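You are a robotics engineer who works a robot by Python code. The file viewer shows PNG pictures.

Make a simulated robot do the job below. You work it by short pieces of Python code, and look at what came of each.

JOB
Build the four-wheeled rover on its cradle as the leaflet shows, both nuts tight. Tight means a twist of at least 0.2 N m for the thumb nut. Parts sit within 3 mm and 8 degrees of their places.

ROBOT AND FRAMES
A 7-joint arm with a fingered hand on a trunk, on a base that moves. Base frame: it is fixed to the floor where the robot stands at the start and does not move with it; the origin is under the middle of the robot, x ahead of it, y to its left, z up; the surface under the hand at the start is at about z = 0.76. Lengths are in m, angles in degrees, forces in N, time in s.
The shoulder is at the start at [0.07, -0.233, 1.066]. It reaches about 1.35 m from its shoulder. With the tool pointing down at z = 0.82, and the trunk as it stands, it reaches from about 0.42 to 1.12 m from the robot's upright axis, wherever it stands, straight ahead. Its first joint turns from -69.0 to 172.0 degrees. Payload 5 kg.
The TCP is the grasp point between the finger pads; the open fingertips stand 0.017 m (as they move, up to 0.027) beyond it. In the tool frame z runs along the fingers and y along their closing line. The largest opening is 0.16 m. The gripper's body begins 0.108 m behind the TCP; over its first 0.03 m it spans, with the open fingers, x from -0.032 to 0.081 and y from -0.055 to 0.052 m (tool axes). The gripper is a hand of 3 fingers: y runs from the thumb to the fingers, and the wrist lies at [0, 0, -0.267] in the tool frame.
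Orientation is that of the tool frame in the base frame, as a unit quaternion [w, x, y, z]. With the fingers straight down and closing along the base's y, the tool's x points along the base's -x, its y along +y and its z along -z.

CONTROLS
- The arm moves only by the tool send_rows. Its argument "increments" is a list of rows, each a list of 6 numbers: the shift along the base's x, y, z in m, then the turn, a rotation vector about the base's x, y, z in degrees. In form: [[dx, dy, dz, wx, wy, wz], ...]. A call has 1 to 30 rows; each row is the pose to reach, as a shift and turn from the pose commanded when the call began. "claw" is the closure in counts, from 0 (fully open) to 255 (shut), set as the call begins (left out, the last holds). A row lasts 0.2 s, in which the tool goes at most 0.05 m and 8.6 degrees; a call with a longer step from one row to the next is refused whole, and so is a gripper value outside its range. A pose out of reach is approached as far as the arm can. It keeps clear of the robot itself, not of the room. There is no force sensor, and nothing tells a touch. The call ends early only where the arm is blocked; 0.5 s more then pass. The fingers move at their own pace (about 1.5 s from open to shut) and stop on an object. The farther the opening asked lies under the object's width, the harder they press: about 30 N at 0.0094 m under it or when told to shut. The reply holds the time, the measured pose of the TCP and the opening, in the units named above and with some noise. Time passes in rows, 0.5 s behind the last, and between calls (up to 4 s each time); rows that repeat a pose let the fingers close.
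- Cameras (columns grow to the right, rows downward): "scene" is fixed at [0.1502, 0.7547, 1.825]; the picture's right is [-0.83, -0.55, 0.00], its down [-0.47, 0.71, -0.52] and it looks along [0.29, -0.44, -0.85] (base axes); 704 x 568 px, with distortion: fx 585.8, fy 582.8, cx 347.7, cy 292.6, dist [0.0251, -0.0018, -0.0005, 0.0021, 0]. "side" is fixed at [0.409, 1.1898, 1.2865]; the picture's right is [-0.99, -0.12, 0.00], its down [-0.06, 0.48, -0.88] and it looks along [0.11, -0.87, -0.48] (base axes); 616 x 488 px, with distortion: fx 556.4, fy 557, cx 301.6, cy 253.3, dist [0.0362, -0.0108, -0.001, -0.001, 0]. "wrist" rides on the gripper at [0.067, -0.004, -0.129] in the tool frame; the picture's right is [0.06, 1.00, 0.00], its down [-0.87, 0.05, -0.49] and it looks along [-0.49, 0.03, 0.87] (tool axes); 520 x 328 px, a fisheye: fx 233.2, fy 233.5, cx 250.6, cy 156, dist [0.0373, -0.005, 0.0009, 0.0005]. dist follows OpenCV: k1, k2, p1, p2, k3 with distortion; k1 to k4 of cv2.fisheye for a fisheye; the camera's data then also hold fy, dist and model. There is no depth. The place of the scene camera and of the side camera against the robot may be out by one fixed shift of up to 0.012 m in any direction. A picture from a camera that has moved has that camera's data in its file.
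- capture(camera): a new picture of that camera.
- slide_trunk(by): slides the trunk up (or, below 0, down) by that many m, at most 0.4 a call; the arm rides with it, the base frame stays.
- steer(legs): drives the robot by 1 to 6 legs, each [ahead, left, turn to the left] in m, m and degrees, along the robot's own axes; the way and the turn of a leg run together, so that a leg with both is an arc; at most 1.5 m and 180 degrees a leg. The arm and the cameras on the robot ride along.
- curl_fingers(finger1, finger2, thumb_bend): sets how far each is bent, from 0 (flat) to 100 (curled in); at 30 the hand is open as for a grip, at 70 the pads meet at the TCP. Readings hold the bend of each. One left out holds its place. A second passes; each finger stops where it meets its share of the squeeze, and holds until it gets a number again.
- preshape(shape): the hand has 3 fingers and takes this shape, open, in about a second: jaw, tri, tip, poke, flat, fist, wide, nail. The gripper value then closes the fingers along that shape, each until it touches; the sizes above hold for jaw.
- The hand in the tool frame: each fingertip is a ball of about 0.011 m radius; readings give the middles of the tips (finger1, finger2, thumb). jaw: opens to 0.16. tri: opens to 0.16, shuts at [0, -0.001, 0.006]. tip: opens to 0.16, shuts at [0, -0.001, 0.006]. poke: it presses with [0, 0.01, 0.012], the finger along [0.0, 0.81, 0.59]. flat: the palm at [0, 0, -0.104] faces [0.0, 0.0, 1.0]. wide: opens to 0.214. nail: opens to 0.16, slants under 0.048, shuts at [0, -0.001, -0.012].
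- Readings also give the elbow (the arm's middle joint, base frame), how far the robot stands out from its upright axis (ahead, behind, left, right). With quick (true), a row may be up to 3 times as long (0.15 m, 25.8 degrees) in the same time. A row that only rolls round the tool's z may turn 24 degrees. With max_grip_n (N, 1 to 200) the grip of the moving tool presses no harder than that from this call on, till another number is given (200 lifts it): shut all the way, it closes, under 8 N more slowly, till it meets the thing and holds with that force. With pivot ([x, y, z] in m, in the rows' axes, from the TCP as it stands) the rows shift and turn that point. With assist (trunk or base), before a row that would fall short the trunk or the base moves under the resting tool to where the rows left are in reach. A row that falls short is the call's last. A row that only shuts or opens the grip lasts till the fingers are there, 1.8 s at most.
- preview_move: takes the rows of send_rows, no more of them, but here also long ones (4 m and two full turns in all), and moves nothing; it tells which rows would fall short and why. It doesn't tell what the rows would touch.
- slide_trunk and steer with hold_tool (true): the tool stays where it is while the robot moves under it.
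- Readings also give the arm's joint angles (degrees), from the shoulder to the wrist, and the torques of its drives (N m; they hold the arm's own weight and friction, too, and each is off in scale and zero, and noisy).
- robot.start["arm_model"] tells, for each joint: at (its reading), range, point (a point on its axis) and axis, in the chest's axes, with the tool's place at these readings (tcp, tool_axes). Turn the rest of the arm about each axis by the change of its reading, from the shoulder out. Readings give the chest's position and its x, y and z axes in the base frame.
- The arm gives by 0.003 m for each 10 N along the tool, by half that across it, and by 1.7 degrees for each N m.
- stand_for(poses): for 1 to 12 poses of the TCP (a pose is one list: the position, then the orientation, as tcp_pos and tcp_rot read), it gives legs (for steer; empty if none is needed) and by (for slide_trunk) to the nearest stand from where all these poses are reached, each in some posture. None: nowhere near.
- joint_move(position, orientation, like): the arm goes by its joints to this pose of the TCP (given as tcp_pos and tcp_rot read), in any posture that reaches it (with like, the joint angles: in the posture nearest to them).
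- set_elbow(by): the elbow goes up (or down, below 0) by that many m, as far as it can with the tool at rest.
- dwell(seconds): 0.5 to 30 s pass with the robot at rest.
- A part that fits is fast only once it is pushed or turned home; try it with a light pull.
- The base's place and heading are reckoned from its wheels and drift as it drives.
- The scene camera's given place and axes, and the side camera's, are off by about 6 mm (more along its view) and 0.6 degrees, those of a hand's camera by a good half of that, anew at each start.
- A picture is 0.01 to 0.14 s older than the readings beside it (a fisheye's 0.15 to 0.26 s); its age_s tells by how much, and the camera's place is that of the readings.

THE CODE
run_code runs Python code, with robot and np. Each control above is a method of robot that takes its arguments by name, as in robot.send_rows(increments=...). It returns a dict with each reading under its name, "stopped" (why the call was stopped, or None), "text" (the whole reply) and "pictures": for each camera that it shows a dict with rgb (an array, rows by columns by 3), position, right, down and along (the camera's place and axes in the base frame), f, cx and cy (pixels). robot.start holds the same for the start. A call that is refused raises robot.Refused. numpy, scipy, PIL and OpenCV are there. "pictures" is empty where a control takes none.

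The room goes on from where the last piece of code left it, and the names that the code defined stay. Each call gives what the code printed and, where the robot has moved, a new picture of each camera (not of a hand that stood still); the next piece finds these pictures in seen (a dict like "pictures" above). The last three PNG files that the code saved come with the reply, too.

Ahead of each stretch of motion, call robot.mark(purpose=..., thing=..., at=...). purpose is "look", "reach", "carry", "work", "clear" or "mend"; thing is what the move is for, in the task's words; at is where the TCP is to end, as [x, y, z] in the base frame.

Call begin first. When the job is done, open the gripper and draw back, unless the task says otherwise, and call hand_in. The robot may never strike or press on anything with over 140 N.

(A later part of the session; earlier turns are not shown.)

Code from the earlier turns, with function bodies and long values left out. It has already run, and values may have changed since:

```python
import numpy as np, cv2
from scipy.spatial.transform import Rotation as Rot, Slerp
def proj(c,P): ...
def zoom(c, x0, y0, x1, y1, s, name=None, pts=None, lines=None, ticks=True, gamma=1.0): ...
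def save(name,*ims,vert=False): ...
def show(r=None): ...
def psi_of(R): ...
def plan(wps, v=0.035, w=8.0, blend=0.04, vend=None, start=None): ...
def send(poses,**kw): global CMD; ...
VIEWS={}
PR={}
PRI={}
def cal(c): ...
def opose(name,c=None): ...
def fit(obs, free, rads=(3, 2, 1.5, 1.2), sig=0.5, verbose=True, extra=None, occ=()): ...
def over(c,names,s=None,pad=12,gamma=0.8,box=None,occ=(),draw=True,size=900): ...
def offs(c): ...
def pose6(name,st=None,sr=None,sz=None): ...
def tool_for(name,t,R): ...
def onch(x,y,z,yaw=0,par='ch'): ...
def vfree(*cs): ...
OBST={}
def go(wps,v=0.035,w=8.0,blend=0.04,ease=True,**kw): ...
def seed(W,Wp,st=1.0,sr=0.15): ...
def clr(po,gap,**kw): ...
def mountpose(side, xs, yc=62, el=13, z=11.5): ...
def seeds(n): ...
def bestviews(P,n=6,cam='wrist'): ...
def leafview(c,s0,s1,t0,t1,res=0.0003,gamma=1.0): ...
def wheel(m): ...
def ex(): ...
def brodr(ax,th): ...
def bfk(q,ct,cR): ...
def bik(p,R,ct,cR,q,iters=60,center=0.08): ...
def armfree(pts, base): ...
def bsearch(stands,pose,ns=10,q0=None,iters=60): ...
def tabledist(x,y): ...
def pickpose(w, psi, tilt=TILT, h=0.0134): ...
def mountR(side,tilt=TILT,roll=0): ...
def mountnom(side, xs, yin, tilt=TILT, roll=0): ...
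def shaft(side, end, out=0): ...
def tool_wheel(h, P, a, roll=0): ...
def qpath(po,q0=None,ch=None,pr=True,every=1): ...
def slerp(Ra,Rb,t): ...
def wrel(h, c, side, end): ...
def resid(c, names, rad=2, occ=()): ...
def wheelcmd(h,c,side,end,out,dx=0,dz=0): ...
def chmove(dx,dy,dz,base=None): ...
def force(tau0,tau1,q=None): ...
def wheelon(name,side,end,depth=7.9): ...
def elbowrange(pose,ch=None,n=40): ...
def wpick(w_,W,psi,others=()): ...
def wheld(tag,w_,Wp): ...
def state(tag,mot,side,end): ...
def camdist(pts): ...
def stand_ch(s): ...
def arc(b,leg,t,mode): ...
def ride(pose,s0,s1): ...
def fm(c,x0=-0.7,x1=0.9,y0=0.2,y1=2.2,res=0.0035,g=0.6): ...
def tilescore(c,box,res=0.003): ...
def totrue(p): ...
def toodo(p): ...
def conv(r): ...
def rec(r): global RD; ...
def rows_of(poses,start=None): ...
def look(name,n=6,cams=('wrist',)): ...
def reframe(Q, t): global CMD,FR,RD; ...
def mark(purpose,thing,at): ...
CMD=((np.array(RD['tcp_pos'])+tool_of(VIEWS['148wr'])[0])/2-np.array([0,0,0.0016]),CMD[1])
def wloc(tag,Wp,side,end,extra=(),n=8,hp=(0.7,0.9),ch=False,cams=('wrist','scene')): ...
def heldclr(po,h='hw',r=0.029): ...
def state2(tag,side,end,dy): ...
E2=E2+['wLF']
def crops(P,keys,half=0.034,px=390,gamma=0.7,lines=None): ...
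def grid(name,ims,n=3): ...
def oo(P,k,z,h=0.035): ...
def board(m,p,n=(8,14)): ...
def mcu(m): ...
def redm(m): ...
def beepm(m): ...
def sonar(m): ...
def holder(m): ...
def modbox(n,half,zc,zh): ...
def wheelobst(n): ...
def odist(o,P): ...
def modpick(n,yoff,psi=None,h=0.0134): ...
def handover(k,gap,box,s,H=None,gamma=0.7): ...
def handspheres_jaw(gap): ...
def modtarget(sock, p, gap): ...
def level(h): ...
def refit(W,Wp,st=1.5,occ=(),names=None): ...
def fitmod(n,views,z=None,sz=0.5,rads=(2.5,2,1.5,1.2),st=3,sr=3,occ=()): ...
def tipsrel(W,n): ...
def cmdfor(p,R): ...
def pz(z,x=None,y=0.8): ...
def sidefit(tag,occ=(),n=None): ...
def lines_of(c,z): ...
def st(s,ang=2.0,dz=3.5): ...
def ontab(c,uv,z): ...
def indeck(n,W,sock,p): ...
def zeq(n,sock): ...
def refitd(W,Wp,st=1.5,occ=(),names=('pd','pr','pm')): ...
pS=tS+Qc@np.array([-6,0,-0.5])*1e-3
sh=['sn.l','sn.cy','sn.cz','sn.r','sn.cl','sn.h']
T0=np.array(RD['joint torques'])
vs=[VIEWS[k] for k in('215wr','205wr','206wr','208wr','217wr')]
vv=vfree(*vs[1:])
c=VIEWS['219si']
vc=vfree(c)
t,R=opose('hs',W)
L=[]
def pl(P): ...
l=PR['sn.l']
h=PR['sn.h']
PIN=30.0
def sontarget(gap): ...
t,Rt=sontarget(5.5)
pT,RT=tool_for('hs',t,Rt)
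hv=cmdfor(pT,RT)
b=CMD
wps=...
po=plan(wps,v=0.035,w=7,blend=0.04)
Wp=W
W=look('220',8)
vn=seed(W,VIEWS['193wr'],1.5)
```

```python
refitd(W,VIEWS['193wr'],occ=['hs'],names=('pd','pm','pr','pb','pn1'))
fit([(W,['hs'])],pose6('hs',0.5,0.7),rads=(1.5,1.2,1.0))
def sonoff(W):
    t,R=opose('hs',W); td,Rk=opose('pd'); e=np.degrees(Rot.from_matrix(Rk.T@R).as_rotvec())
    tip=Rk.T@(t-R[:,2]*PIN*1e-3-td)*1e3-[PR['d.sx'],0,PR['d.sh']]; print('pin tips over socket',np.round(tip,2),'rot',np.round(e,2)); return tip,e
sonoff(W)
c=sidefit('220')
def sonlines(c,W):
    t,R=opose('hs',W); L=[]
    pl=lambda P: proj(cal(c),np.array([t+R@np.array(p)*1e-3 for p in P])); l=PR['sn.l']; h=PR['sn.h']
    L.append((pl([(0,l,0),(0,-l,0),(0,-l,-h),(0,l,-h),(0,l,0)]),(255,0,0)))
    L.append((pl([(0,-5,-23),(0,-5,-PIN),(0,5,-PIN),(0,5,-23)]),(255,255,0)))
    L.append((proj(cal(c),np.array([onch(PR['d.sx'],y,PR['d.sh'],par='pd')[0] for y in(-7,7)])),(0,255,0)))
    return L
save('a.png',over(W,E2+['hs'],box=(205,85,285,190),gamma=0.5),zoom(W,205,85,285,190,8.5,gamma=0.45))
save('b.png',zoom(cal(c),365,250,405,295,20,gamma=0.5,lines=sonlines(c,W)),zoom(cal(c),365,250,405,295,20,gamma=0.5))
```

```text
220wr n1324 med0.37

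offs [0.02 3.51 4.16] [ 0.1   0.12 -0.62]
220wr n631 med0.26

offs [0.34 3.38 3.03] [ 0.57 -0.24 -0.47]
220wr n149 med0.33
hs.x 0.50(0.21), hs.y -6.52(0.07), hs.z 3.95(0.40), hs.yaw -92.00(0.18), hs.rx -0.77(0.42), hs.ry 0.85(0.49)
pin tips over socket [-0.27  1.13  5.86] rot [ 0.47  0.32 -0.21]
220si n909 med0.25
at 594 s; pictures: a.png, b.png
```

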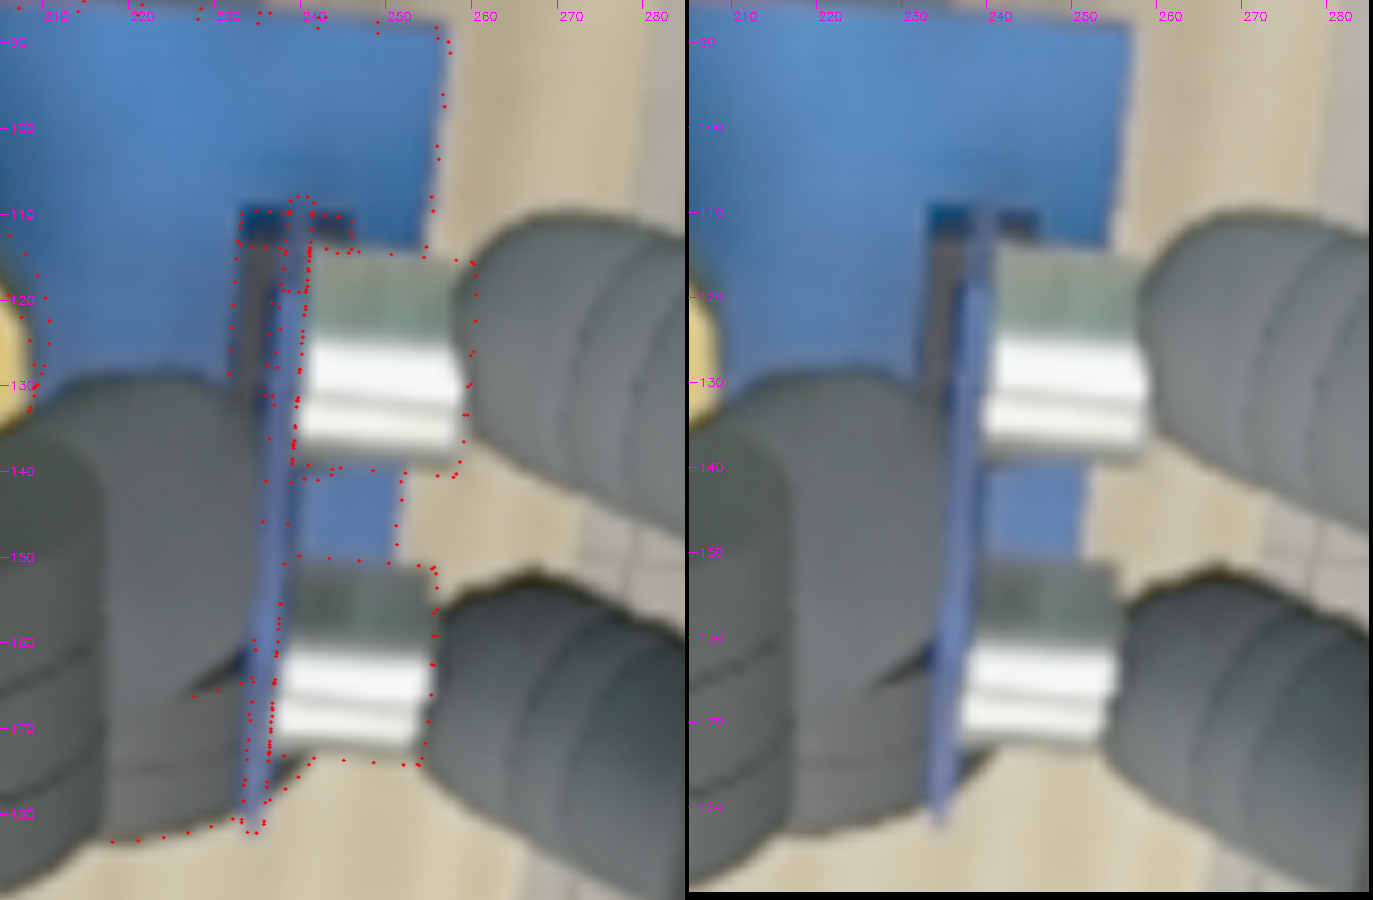

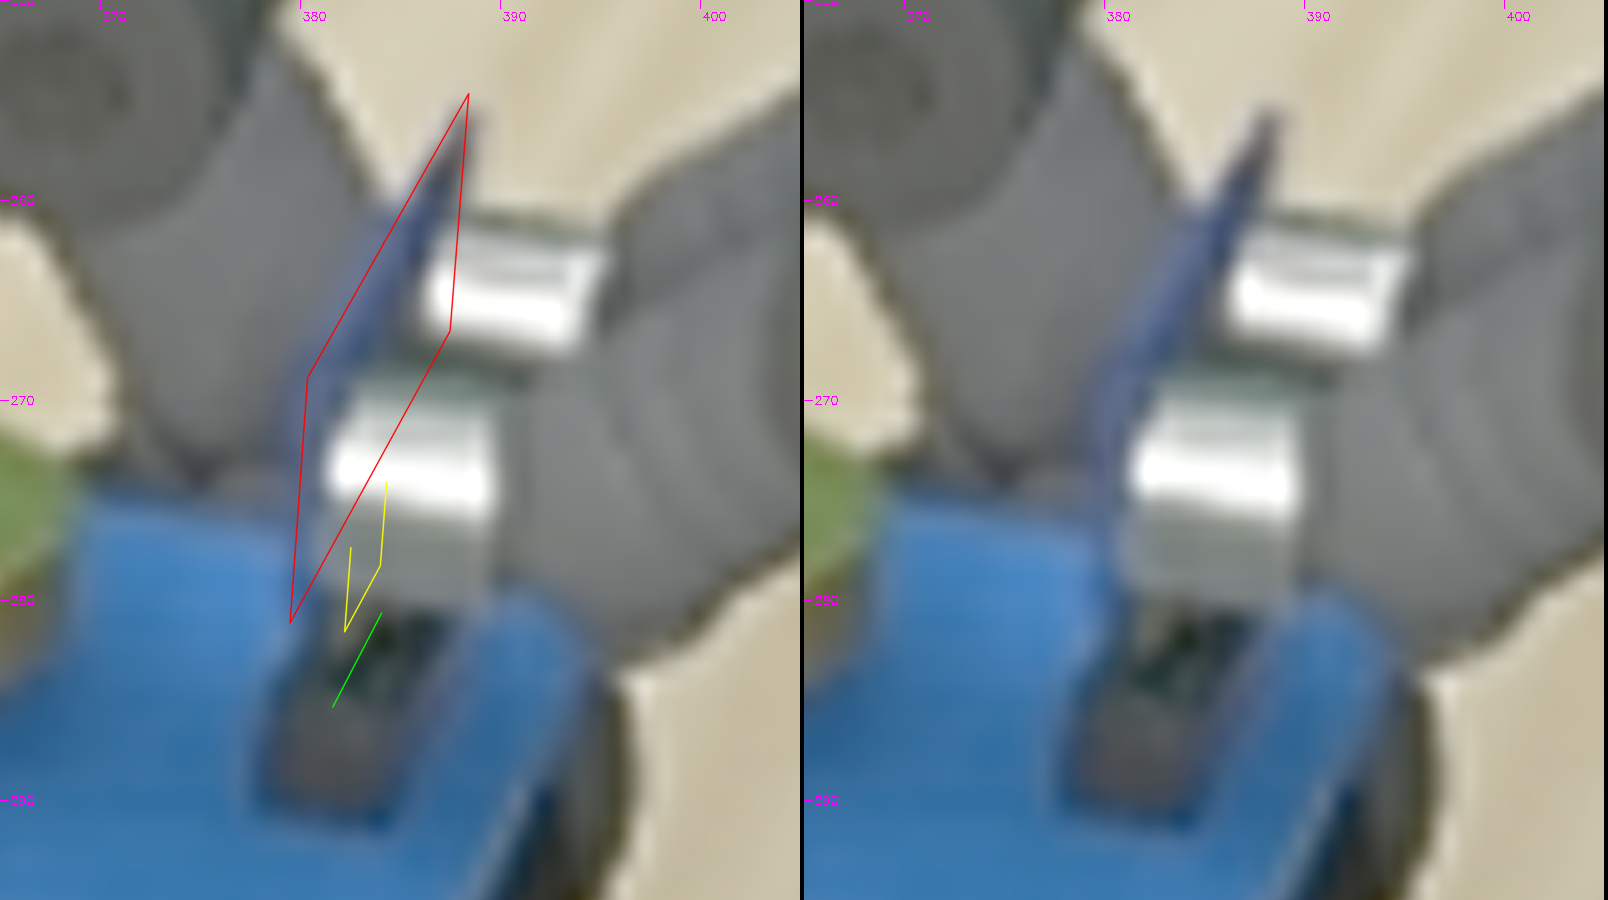

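```python
T0=np.array(RD['joint torques']); b=CMD
send([chmove(0.25*sx,-1.2*sx,-dz,b) for sx,dz in ((0.6,0.8),(1,2.2),(1,3.8),(1,5.3),(1,6.5),(1,7.2))])
show(); print(force(T0,RD['joint torques']))
Wp=W; W=look('221',8); look('221',12,('side',))
refitd(W,Wp,occ=['hs'],names=('pd','pm','pr','pb','pn1'))
fit([(W,['hs'])],pose6('hs',0.7,1.5),rads=(1.5,1.2,1.0)); sonoff(W)
c=sidefit('221')
save('a.png',over(W,E2+['hs'],box=(205,85,285,190),gamma=0.5),zoom(W,205,85,285,190,8.5,gamma=0.45))
save('b.png',zoom(cal(c),365,250,405,295,20,gamma=0.5,lines=sonlines(c,W)),zoom(cal(c),365,250,405,295,20,gamma=0.5))
```

```text
t 595.7 stop None p [0.3705 0.494  0.8932] psi 77.17 z [-0.014   0.0196 -0.9997] gap 0.0111 q [-41.5, 72.4, -105.2, 128.4, 73.6, -29.1, -0.6] 
  tau [-18.81, 27.39, -13.81, 5.49, -0.04, -0.31, -0.16] tips [[0.0149, 0.0162, 0.0066], [-0.0147, 0.0136, 0.006], [-0.0001, -0.0156, 0.0038]] base [np.float64(-0.1187), np.float64(0.47), 126.56] chest [-0.1115, 0.473, 1.5206]
[ 1.1  1.  -5.5]
221 tool [0.3712 0.4949 0.8927] psi 77.13 z [-0.0145  0.0188 -0.9997] meas-cmd mm [0.73 1.57 4.37] deg [ 0.13 -0.19 -0.16] gap 0.0111
221wr n1316 med0.39

offs [-0.3   3.43  5.96] [-0.02  0.16 -0.64]
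221wr n626 med0.24

offs [0.08 3.31 4.78] [ 0.51 -0.21 -0.46]
221wr n144 med0.28
hs.x 0.53(0.25), hs.y -6.52(0.07), hs.z 3.91(0.54), hs.yaw -91.93(0.19), hs.rx -0.95(0.50), hs.ry 0.19(0.73)
pin tips over socket [-0.18  0.14  0.37] rot [ 1.05  0.17 -0.13]
221si n890 med0.25
at 596 s; pictures: scene, wrist, side, a.png, b.png
```

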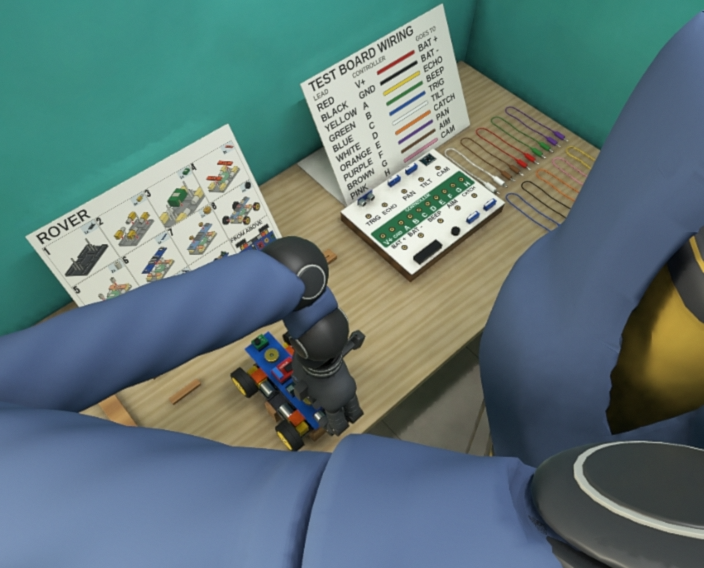

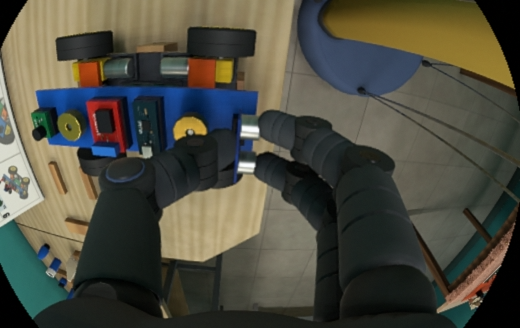

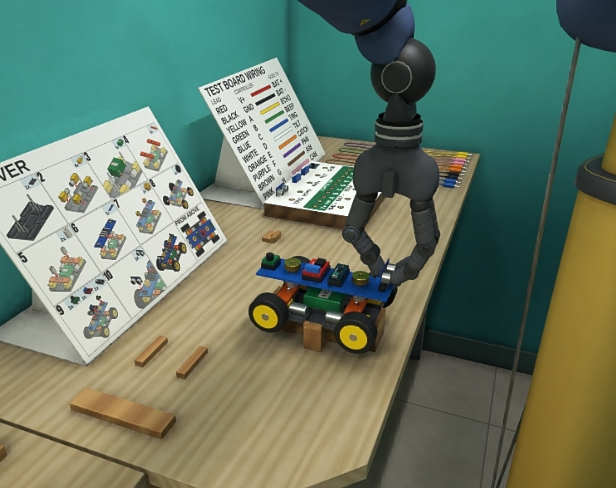

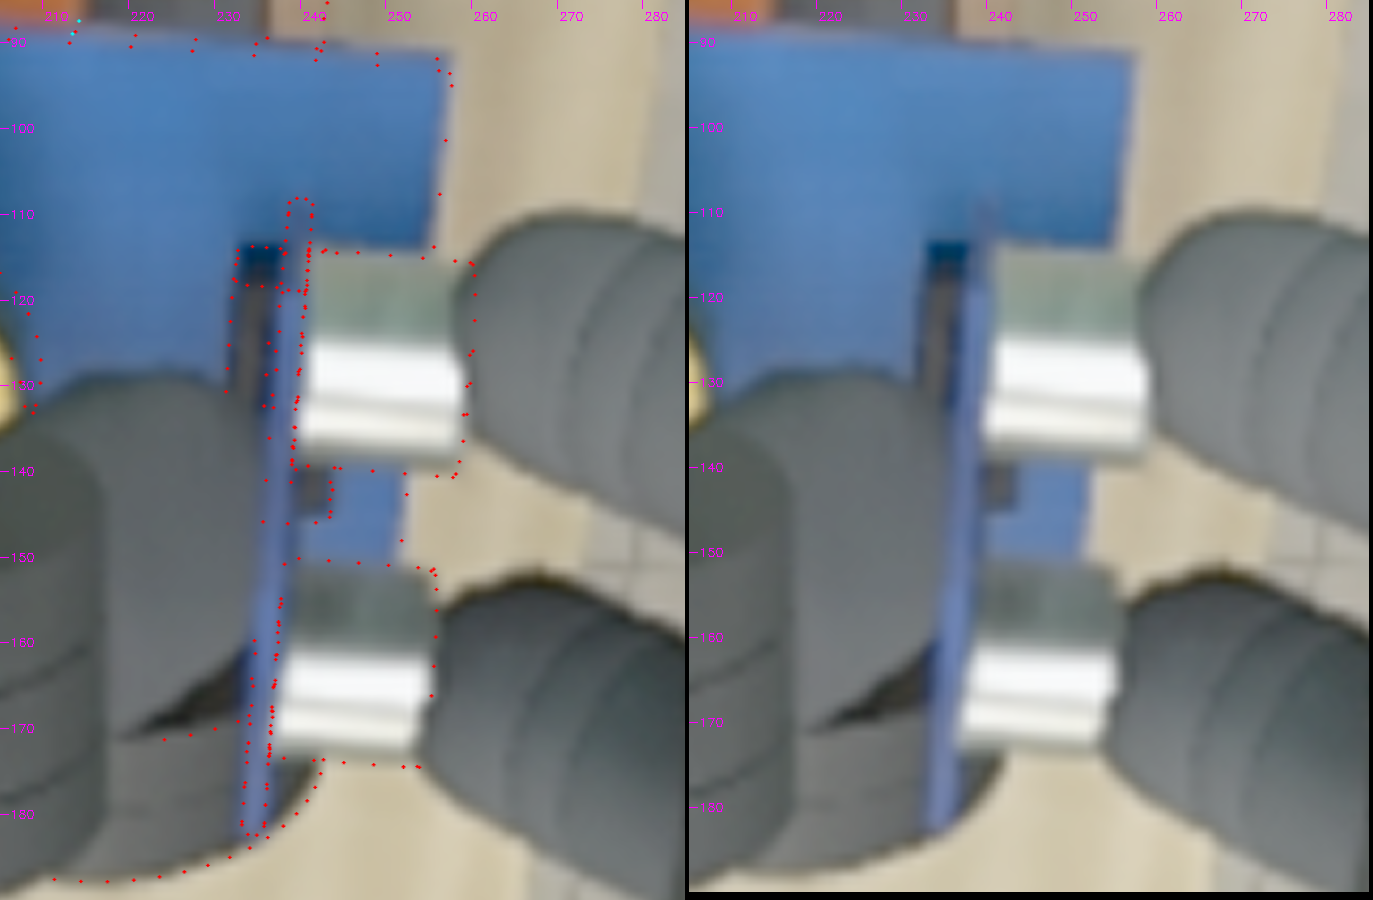

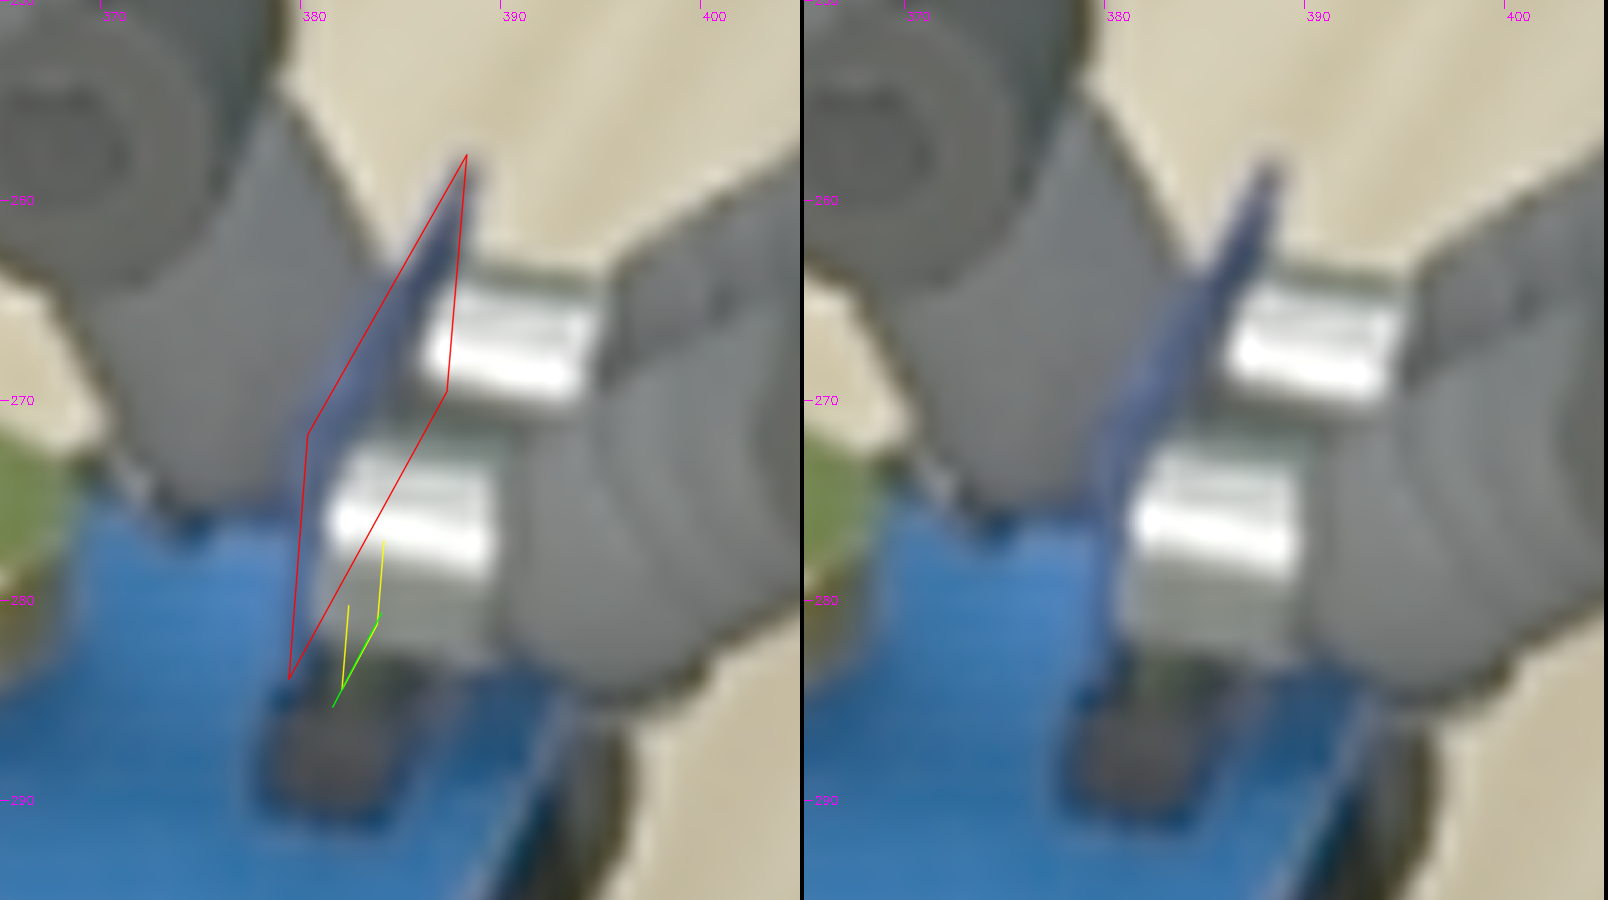

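```python
b=CMD
mark('work','sonar module',chmove(0,0,-10,b)[0])
send([chmove(0.15,0,-dz,b) for dz in (1,2.3,3.6,4.9,6,6)])
show(); print(force(T0,RD['joint torques']))
Wp=W; W=look('222',8); look('222',12,('side',))
refitd(W,Wp,st=2.5,occ=['hs'],names=('pd','pm','pr','pb','pn1'))
fit([(W,['hs'])],pose6('hs',1.0,2),rads=(2,1.5,1.2,1.0)); sonoff(W)
c=sidefit('222')
save('a.png',over(W,E2+['hs'],box=(205,85,285,190),gamma=0.5),zoom(W,205,85,285,190,8.5,gamma=0.45))
save('b.png',zoom(cal(c),365,250,405,295,20,gamma=0.5,lines=sonlines(c,W)),zoom(cal(c),365,250,405,295,20,gamma=0.5))
```

```text
t 597.0 stop None p [0.3708 0.4935 0.8873] psi 77.01 z [-0.0142  0.0168 -0.9998] gap 0.0114 q [-41.2, 72.3, -104.9, 127.9, 72.9, -29.3, 0.1] 
  tau [-18.05, 27.71, -12.33, 5.09, 0.58, -0.66, -0.31] tips [[0.0149, 0.0162, 0.0066], [-0.0148, 0.0151, 0.0056], [0.0002, -0.0157, 0.0034]] base [np.float64(-0.1187), np.float64(0.47), 126.56] chest [-0.1115, 0.4729, 1.5204]
[ 1.9  2.7 -7.5]
222 tool [0.3713 0.4953 0.8865] psi 77.08 z [-0.016   0.0179 -0.9997] meas-cmd mm [0.72 2.01 4.1 ] deg [ 0.08 -0.1  -0.2 ] gap 0.0114
222wr n1287 med0.40

offs [-0.68  3.19  6.55] [-0.15  0.25 -0.72]
222wr n594 med0.26

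offs [-0.31  2.84  5.41] [ 0.52 -0.15 -0.48]
222wr n119 med0.29
hs.x 0.50(0.29), hs.y -5.99(0.07), hs.z 4.41(0.65), hs.yaw -91.76(0.20), hs.rx -2.85(0.60), hs.ry 0.56(0.72)
pin tips over socket [ 0.17 -0.63 -4.49] rot [ 0.74 -1.67 -0.01]
222si n900 med0.24
at 597 s; pictures: scene, wrist, side, a.png, b.png
```

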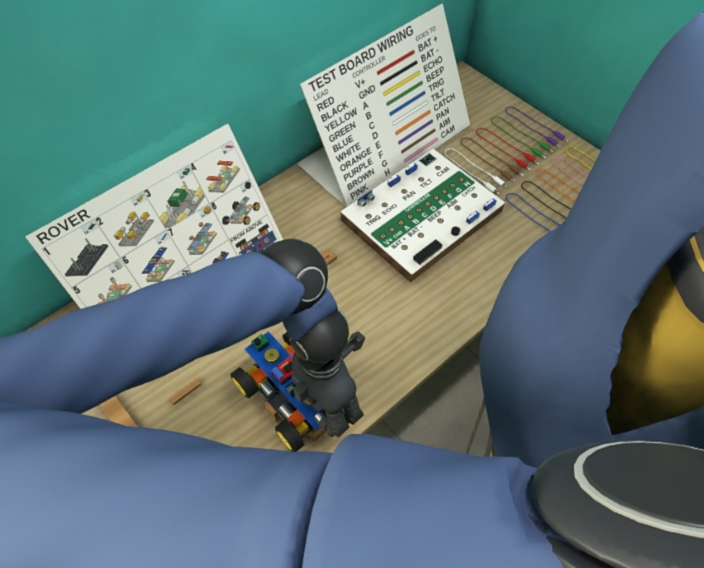

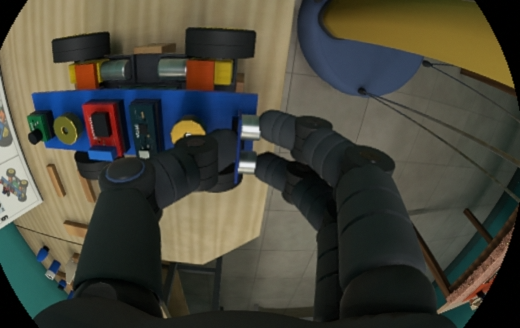

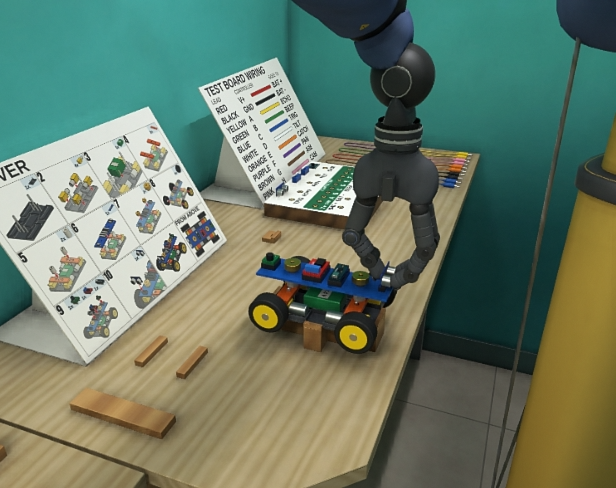

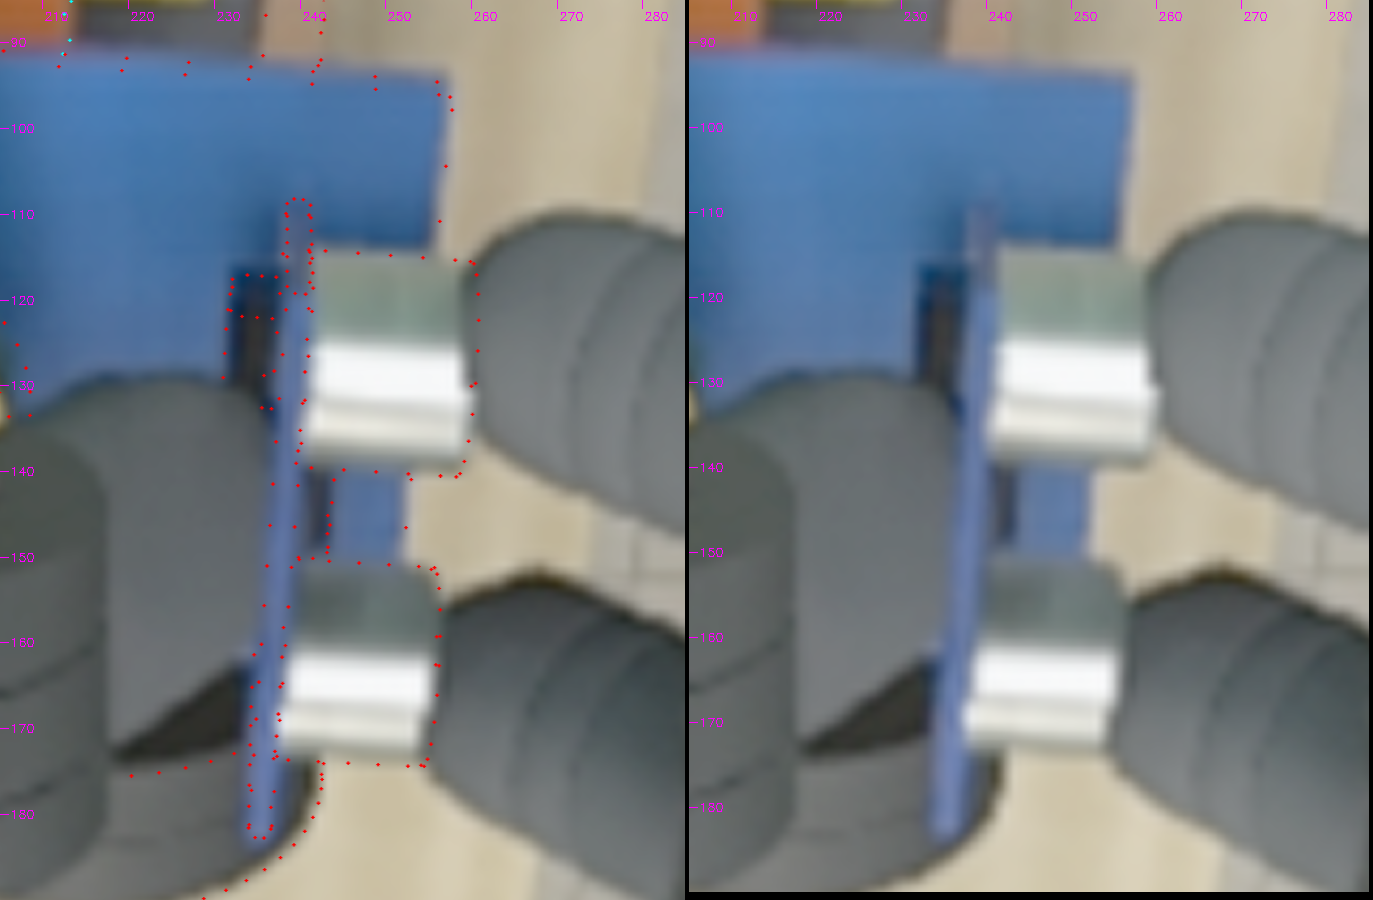

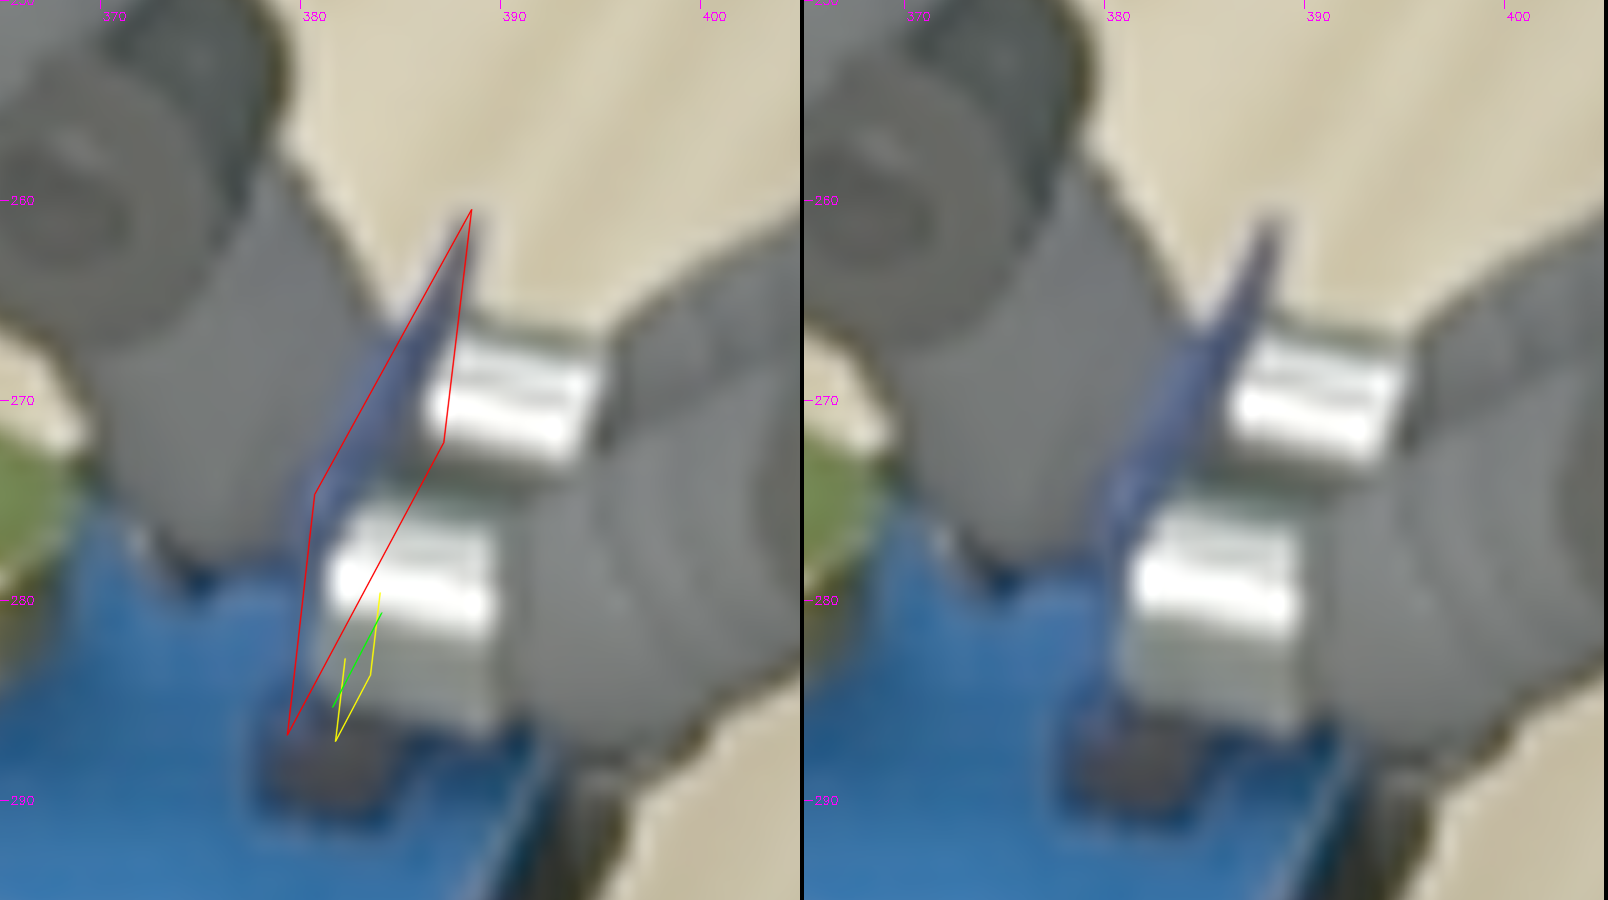

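```python
b=CMD
send([chmove(0.4*dz/5.2,0.2*dz/5.2,-dz,b) for dz in (1,2.2,3.4,4.5,5.2,5.2)])
show(); print(force(T0,RD['joint torques']))
Wp=W; W=look('223',8); look('223',12,('side',))
refitd(W,Wp,st=2.5,occ=['hs'],names=('pd','pm','pr','pb','pn1'))
fit([(W,['hs'])],pose6('hs',1.0,2),rads=(2,1.5,1.2,1.0)); sonoff(W)
c=sidefit('223')
save('a.png',over(W,E2+['hs'],box=(205,85,285,190),gamma=0.5),zoom(W,205,85,285,190,8.5,gamma=0.45))
save('b.png',zoom(cal(c),365,250,405,295,20,gamma=0.5,lines=sonlines(c,W)),zoom(cal(c),365,250,405,295,20,gamma=0.5))
```

```text
t 598.3 stop None p [0.3704 0.4942 0.8856] psi 77.01 z [-0.0142  0.0168 -0.9998] gap 0.0113 q [-41.1, 72.3, -104.8, 127.7, 72.5, -29.5, 0.5] 
  tau [-16.13, 28.32, -10.61, 2.65, 0.65, -0.9, -0.27] tips [[0.0149, 0.0162, 0.0066], [-0.0148, 0.0151, 0.0056], [0.0002, -0.0157, 0.0034]] base [np.float64(-0.1187), np.float64(0.47), 126.56] chest [-0.1123, 0.4727, 1.5191]
[  2.9   3.4 -14.1]
223 tool [0.3715 0.4953 0.8853] psi 76.96 z [-0.0149  0.0177 -0.9997] meas-cmd mm [0.47 1.96 8.09] deg [ 0.06 -0.17 -0.33] gap 0.0113
223wr n1294 med0.39

offs [-1.33  3.27  9.38] [-0.18  0.18 -0.72]
223wr n605 med0.24

offs [-0.89  3.03  8.22] [ 0.41 -0.2  -0.49]
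223wr n97 med0.27
hs.x 0.58(0.30), hs.y -5.30(0.07), hs.z 4.79(0.68), hs.yaw -91.82(0.21), hs.rx -4.69(0.66), hs.ry 0.36(0.69)
pin tips over socket [ 0.26 -0.26 -6.43] rot [ 0.9  -3.58 -0.1 ]
223si n900 med0.23
at 598 s; pictures: scene, wrist, side, a.png, b.png
```

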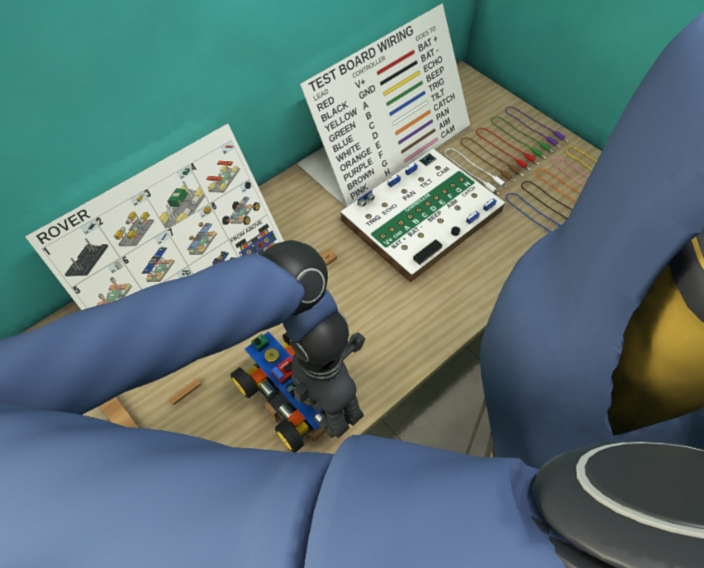

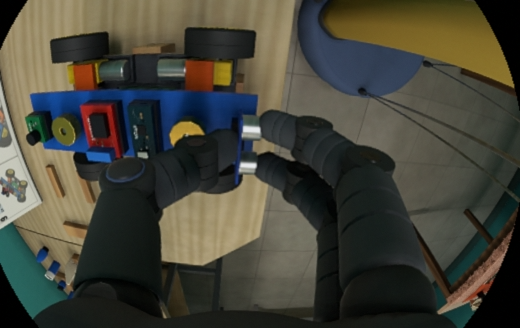

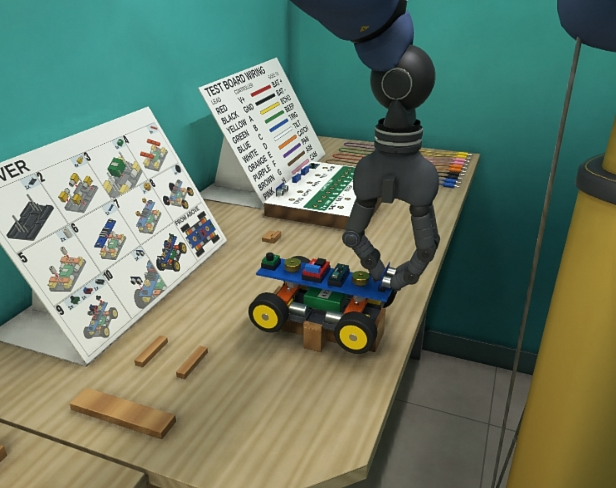

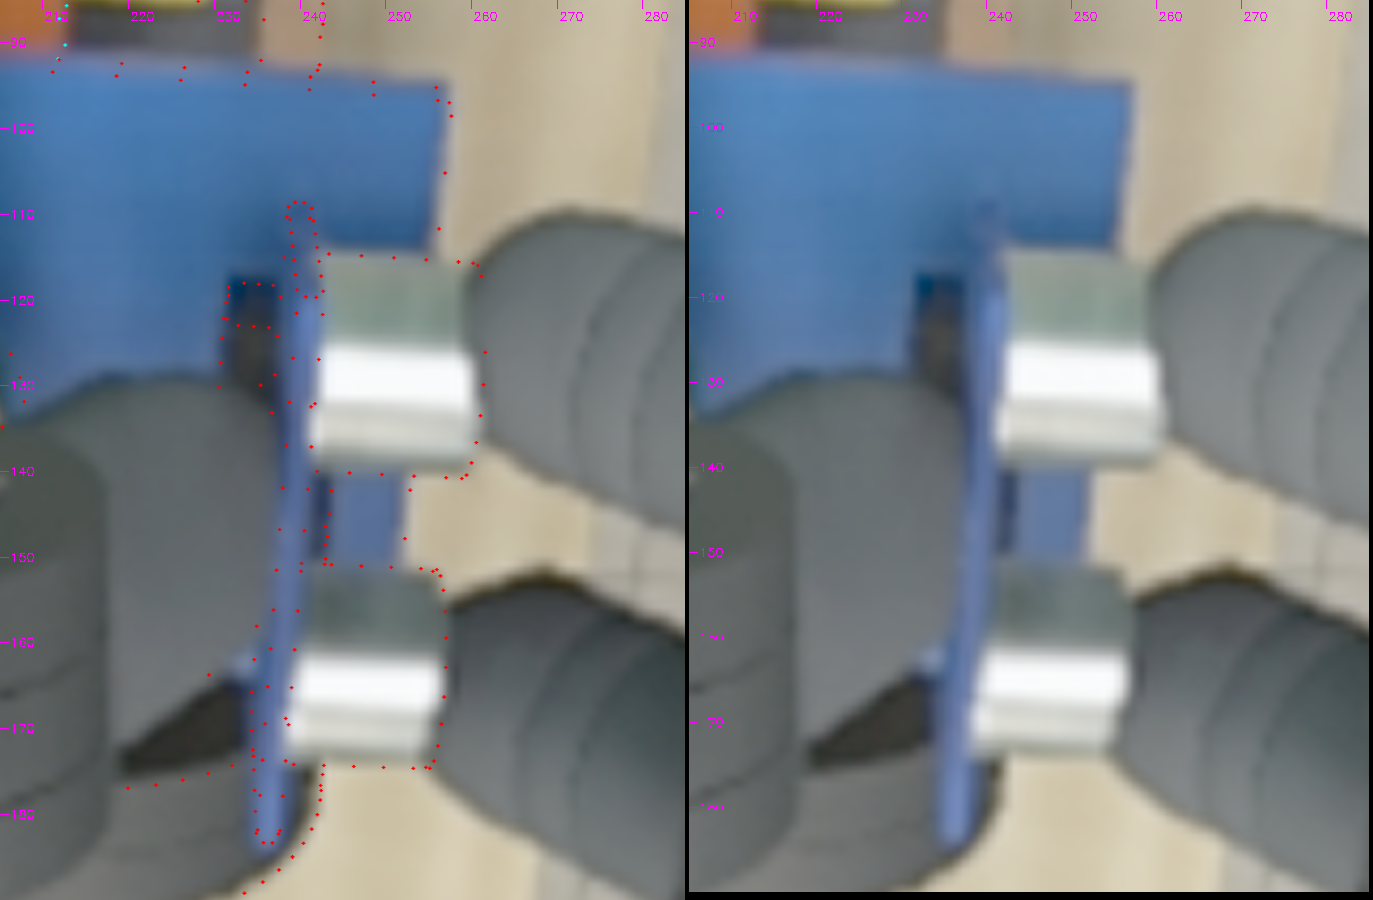

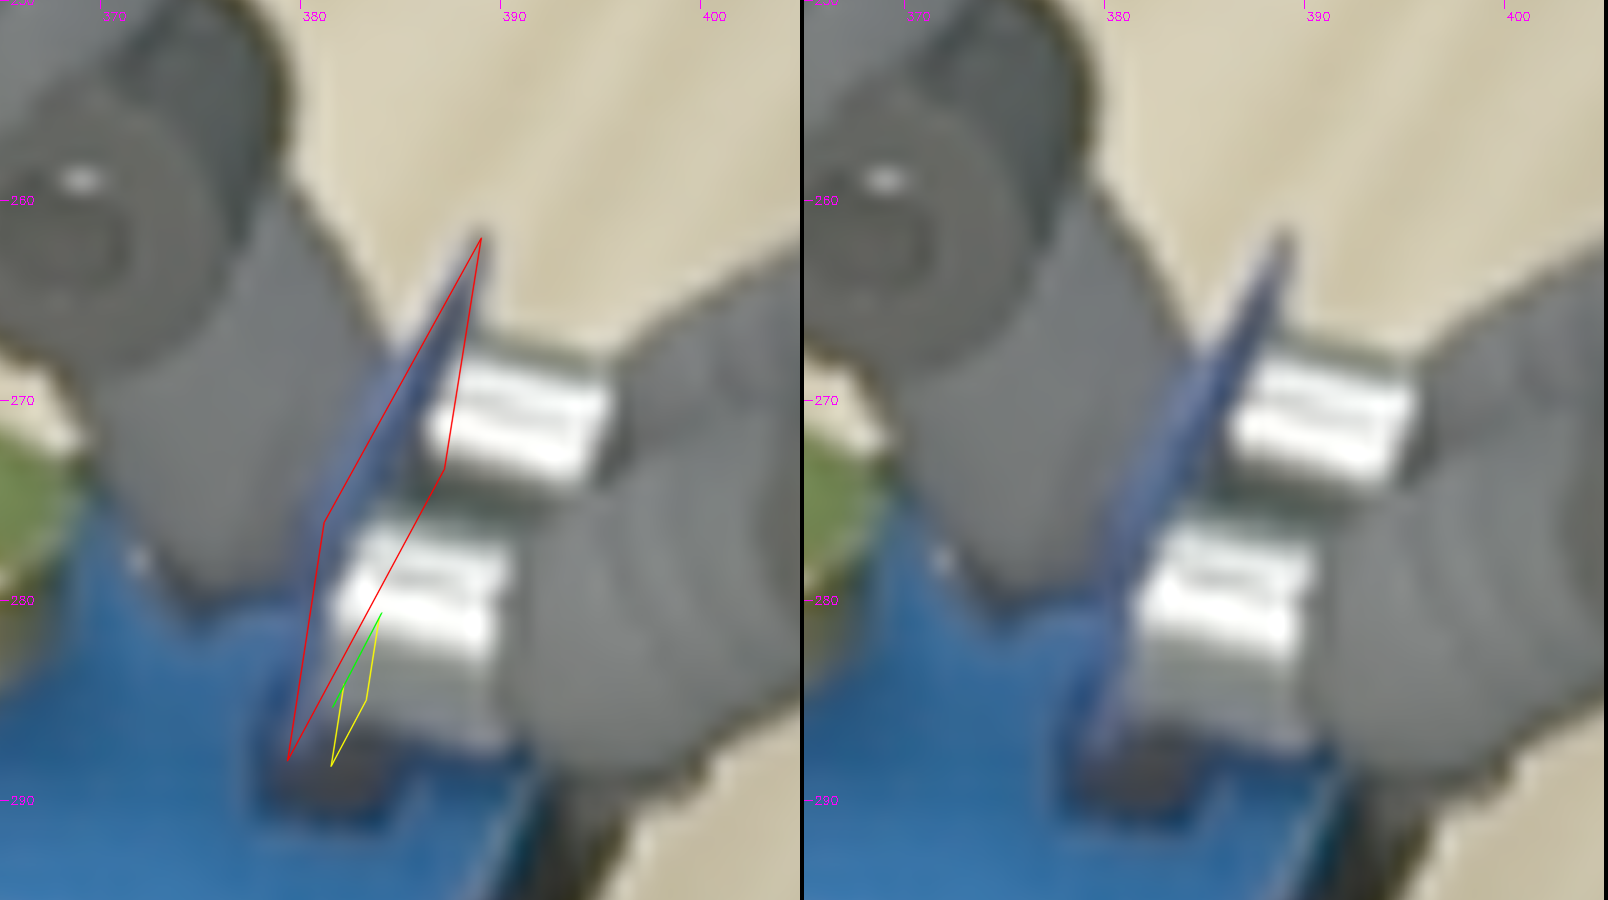

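```python
b=CMD
send([chmove(2.2*s,0,-2.0*s,b) for s in (0.3,0.65,1,1)])
show(); print(force(T0,RD['joint torques']))
Wp=W; W=look('224',8); look('224',12,('side',))
refitd(W,Wp,st=2.5,occ=['hs'],names=('pd','pm','pr','pb','pn1'))
fit([(W,['hs'])],pose6('hs',1.0,2.5),rads=(2,1.5,1.2,1.0)); sonoff(W)
c=sidefit('224')
save('a.png',over(W,E2+['hs'],box=(205,85,285,190),gamma=0.5),zoom(W,205,85,285,190,8.5,gamma=0.45))
save('b.png',zoom(cal(VIEWS['223si']),365,250,405,295,20,gamma=0.5),zoom(cal(c),365,250,405,295,20,gamma=0.5))
```

```text
t 599.2 stop None p [0.3708 0.4932 0.8865] psi 77.01 z [-0.017   0.0171 -0.9997] gap 0.0121 q [-41.0, 72.3, -104.8, 127.4, 72.3, -29.3, 0.8] 
  tau [-15.87, 28.63, -10.56, -1.01, 0.43, -1.7, -0.21] tips [[0.0158, 0.0174, 0.0064], [-0.0149, 0.0163, 0.006], [0.0003, -0.014, 0.0036]] base [np.float64(-0.1187), np.float64(0.47), 126.56] chest [-0.1133, 0.4723, 1.5191]
[  6.2   3.  -20.7]
224 tool [0.3709 0.4954 0.885 ] psi 76.96 z [-0.0163  0.0177 -0.9997] meas-cmd mm [-2.24  2.6   9.87] deg [ 0.06 -0.09 -0.32] gap 0.0121
224wr n1270 med0.38

offs [-2.91  3.53 11.03] [-0.1   0.23 -0.7 ]
224wr n597 med0.26

offs [-2.4   3.36  9.85] [ 0.35 -0.09 -0.47]
224wr n87 med0.36
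hs.x 0.54(0.31), hs.y -5.29(0.09), hs.z 5.04(0.68), hs.yaw -89.73(0.23), hs.rx -4.73(0.81), hs.ry -0.89(1.06)
pin tips over socket [ 0.88  0.25 -6.55] rot [ 2.01 -3.53  2.  ]
224si n894 med0.24
at 599 s; pictures: scene, wrist, side, a.png, b.png
```

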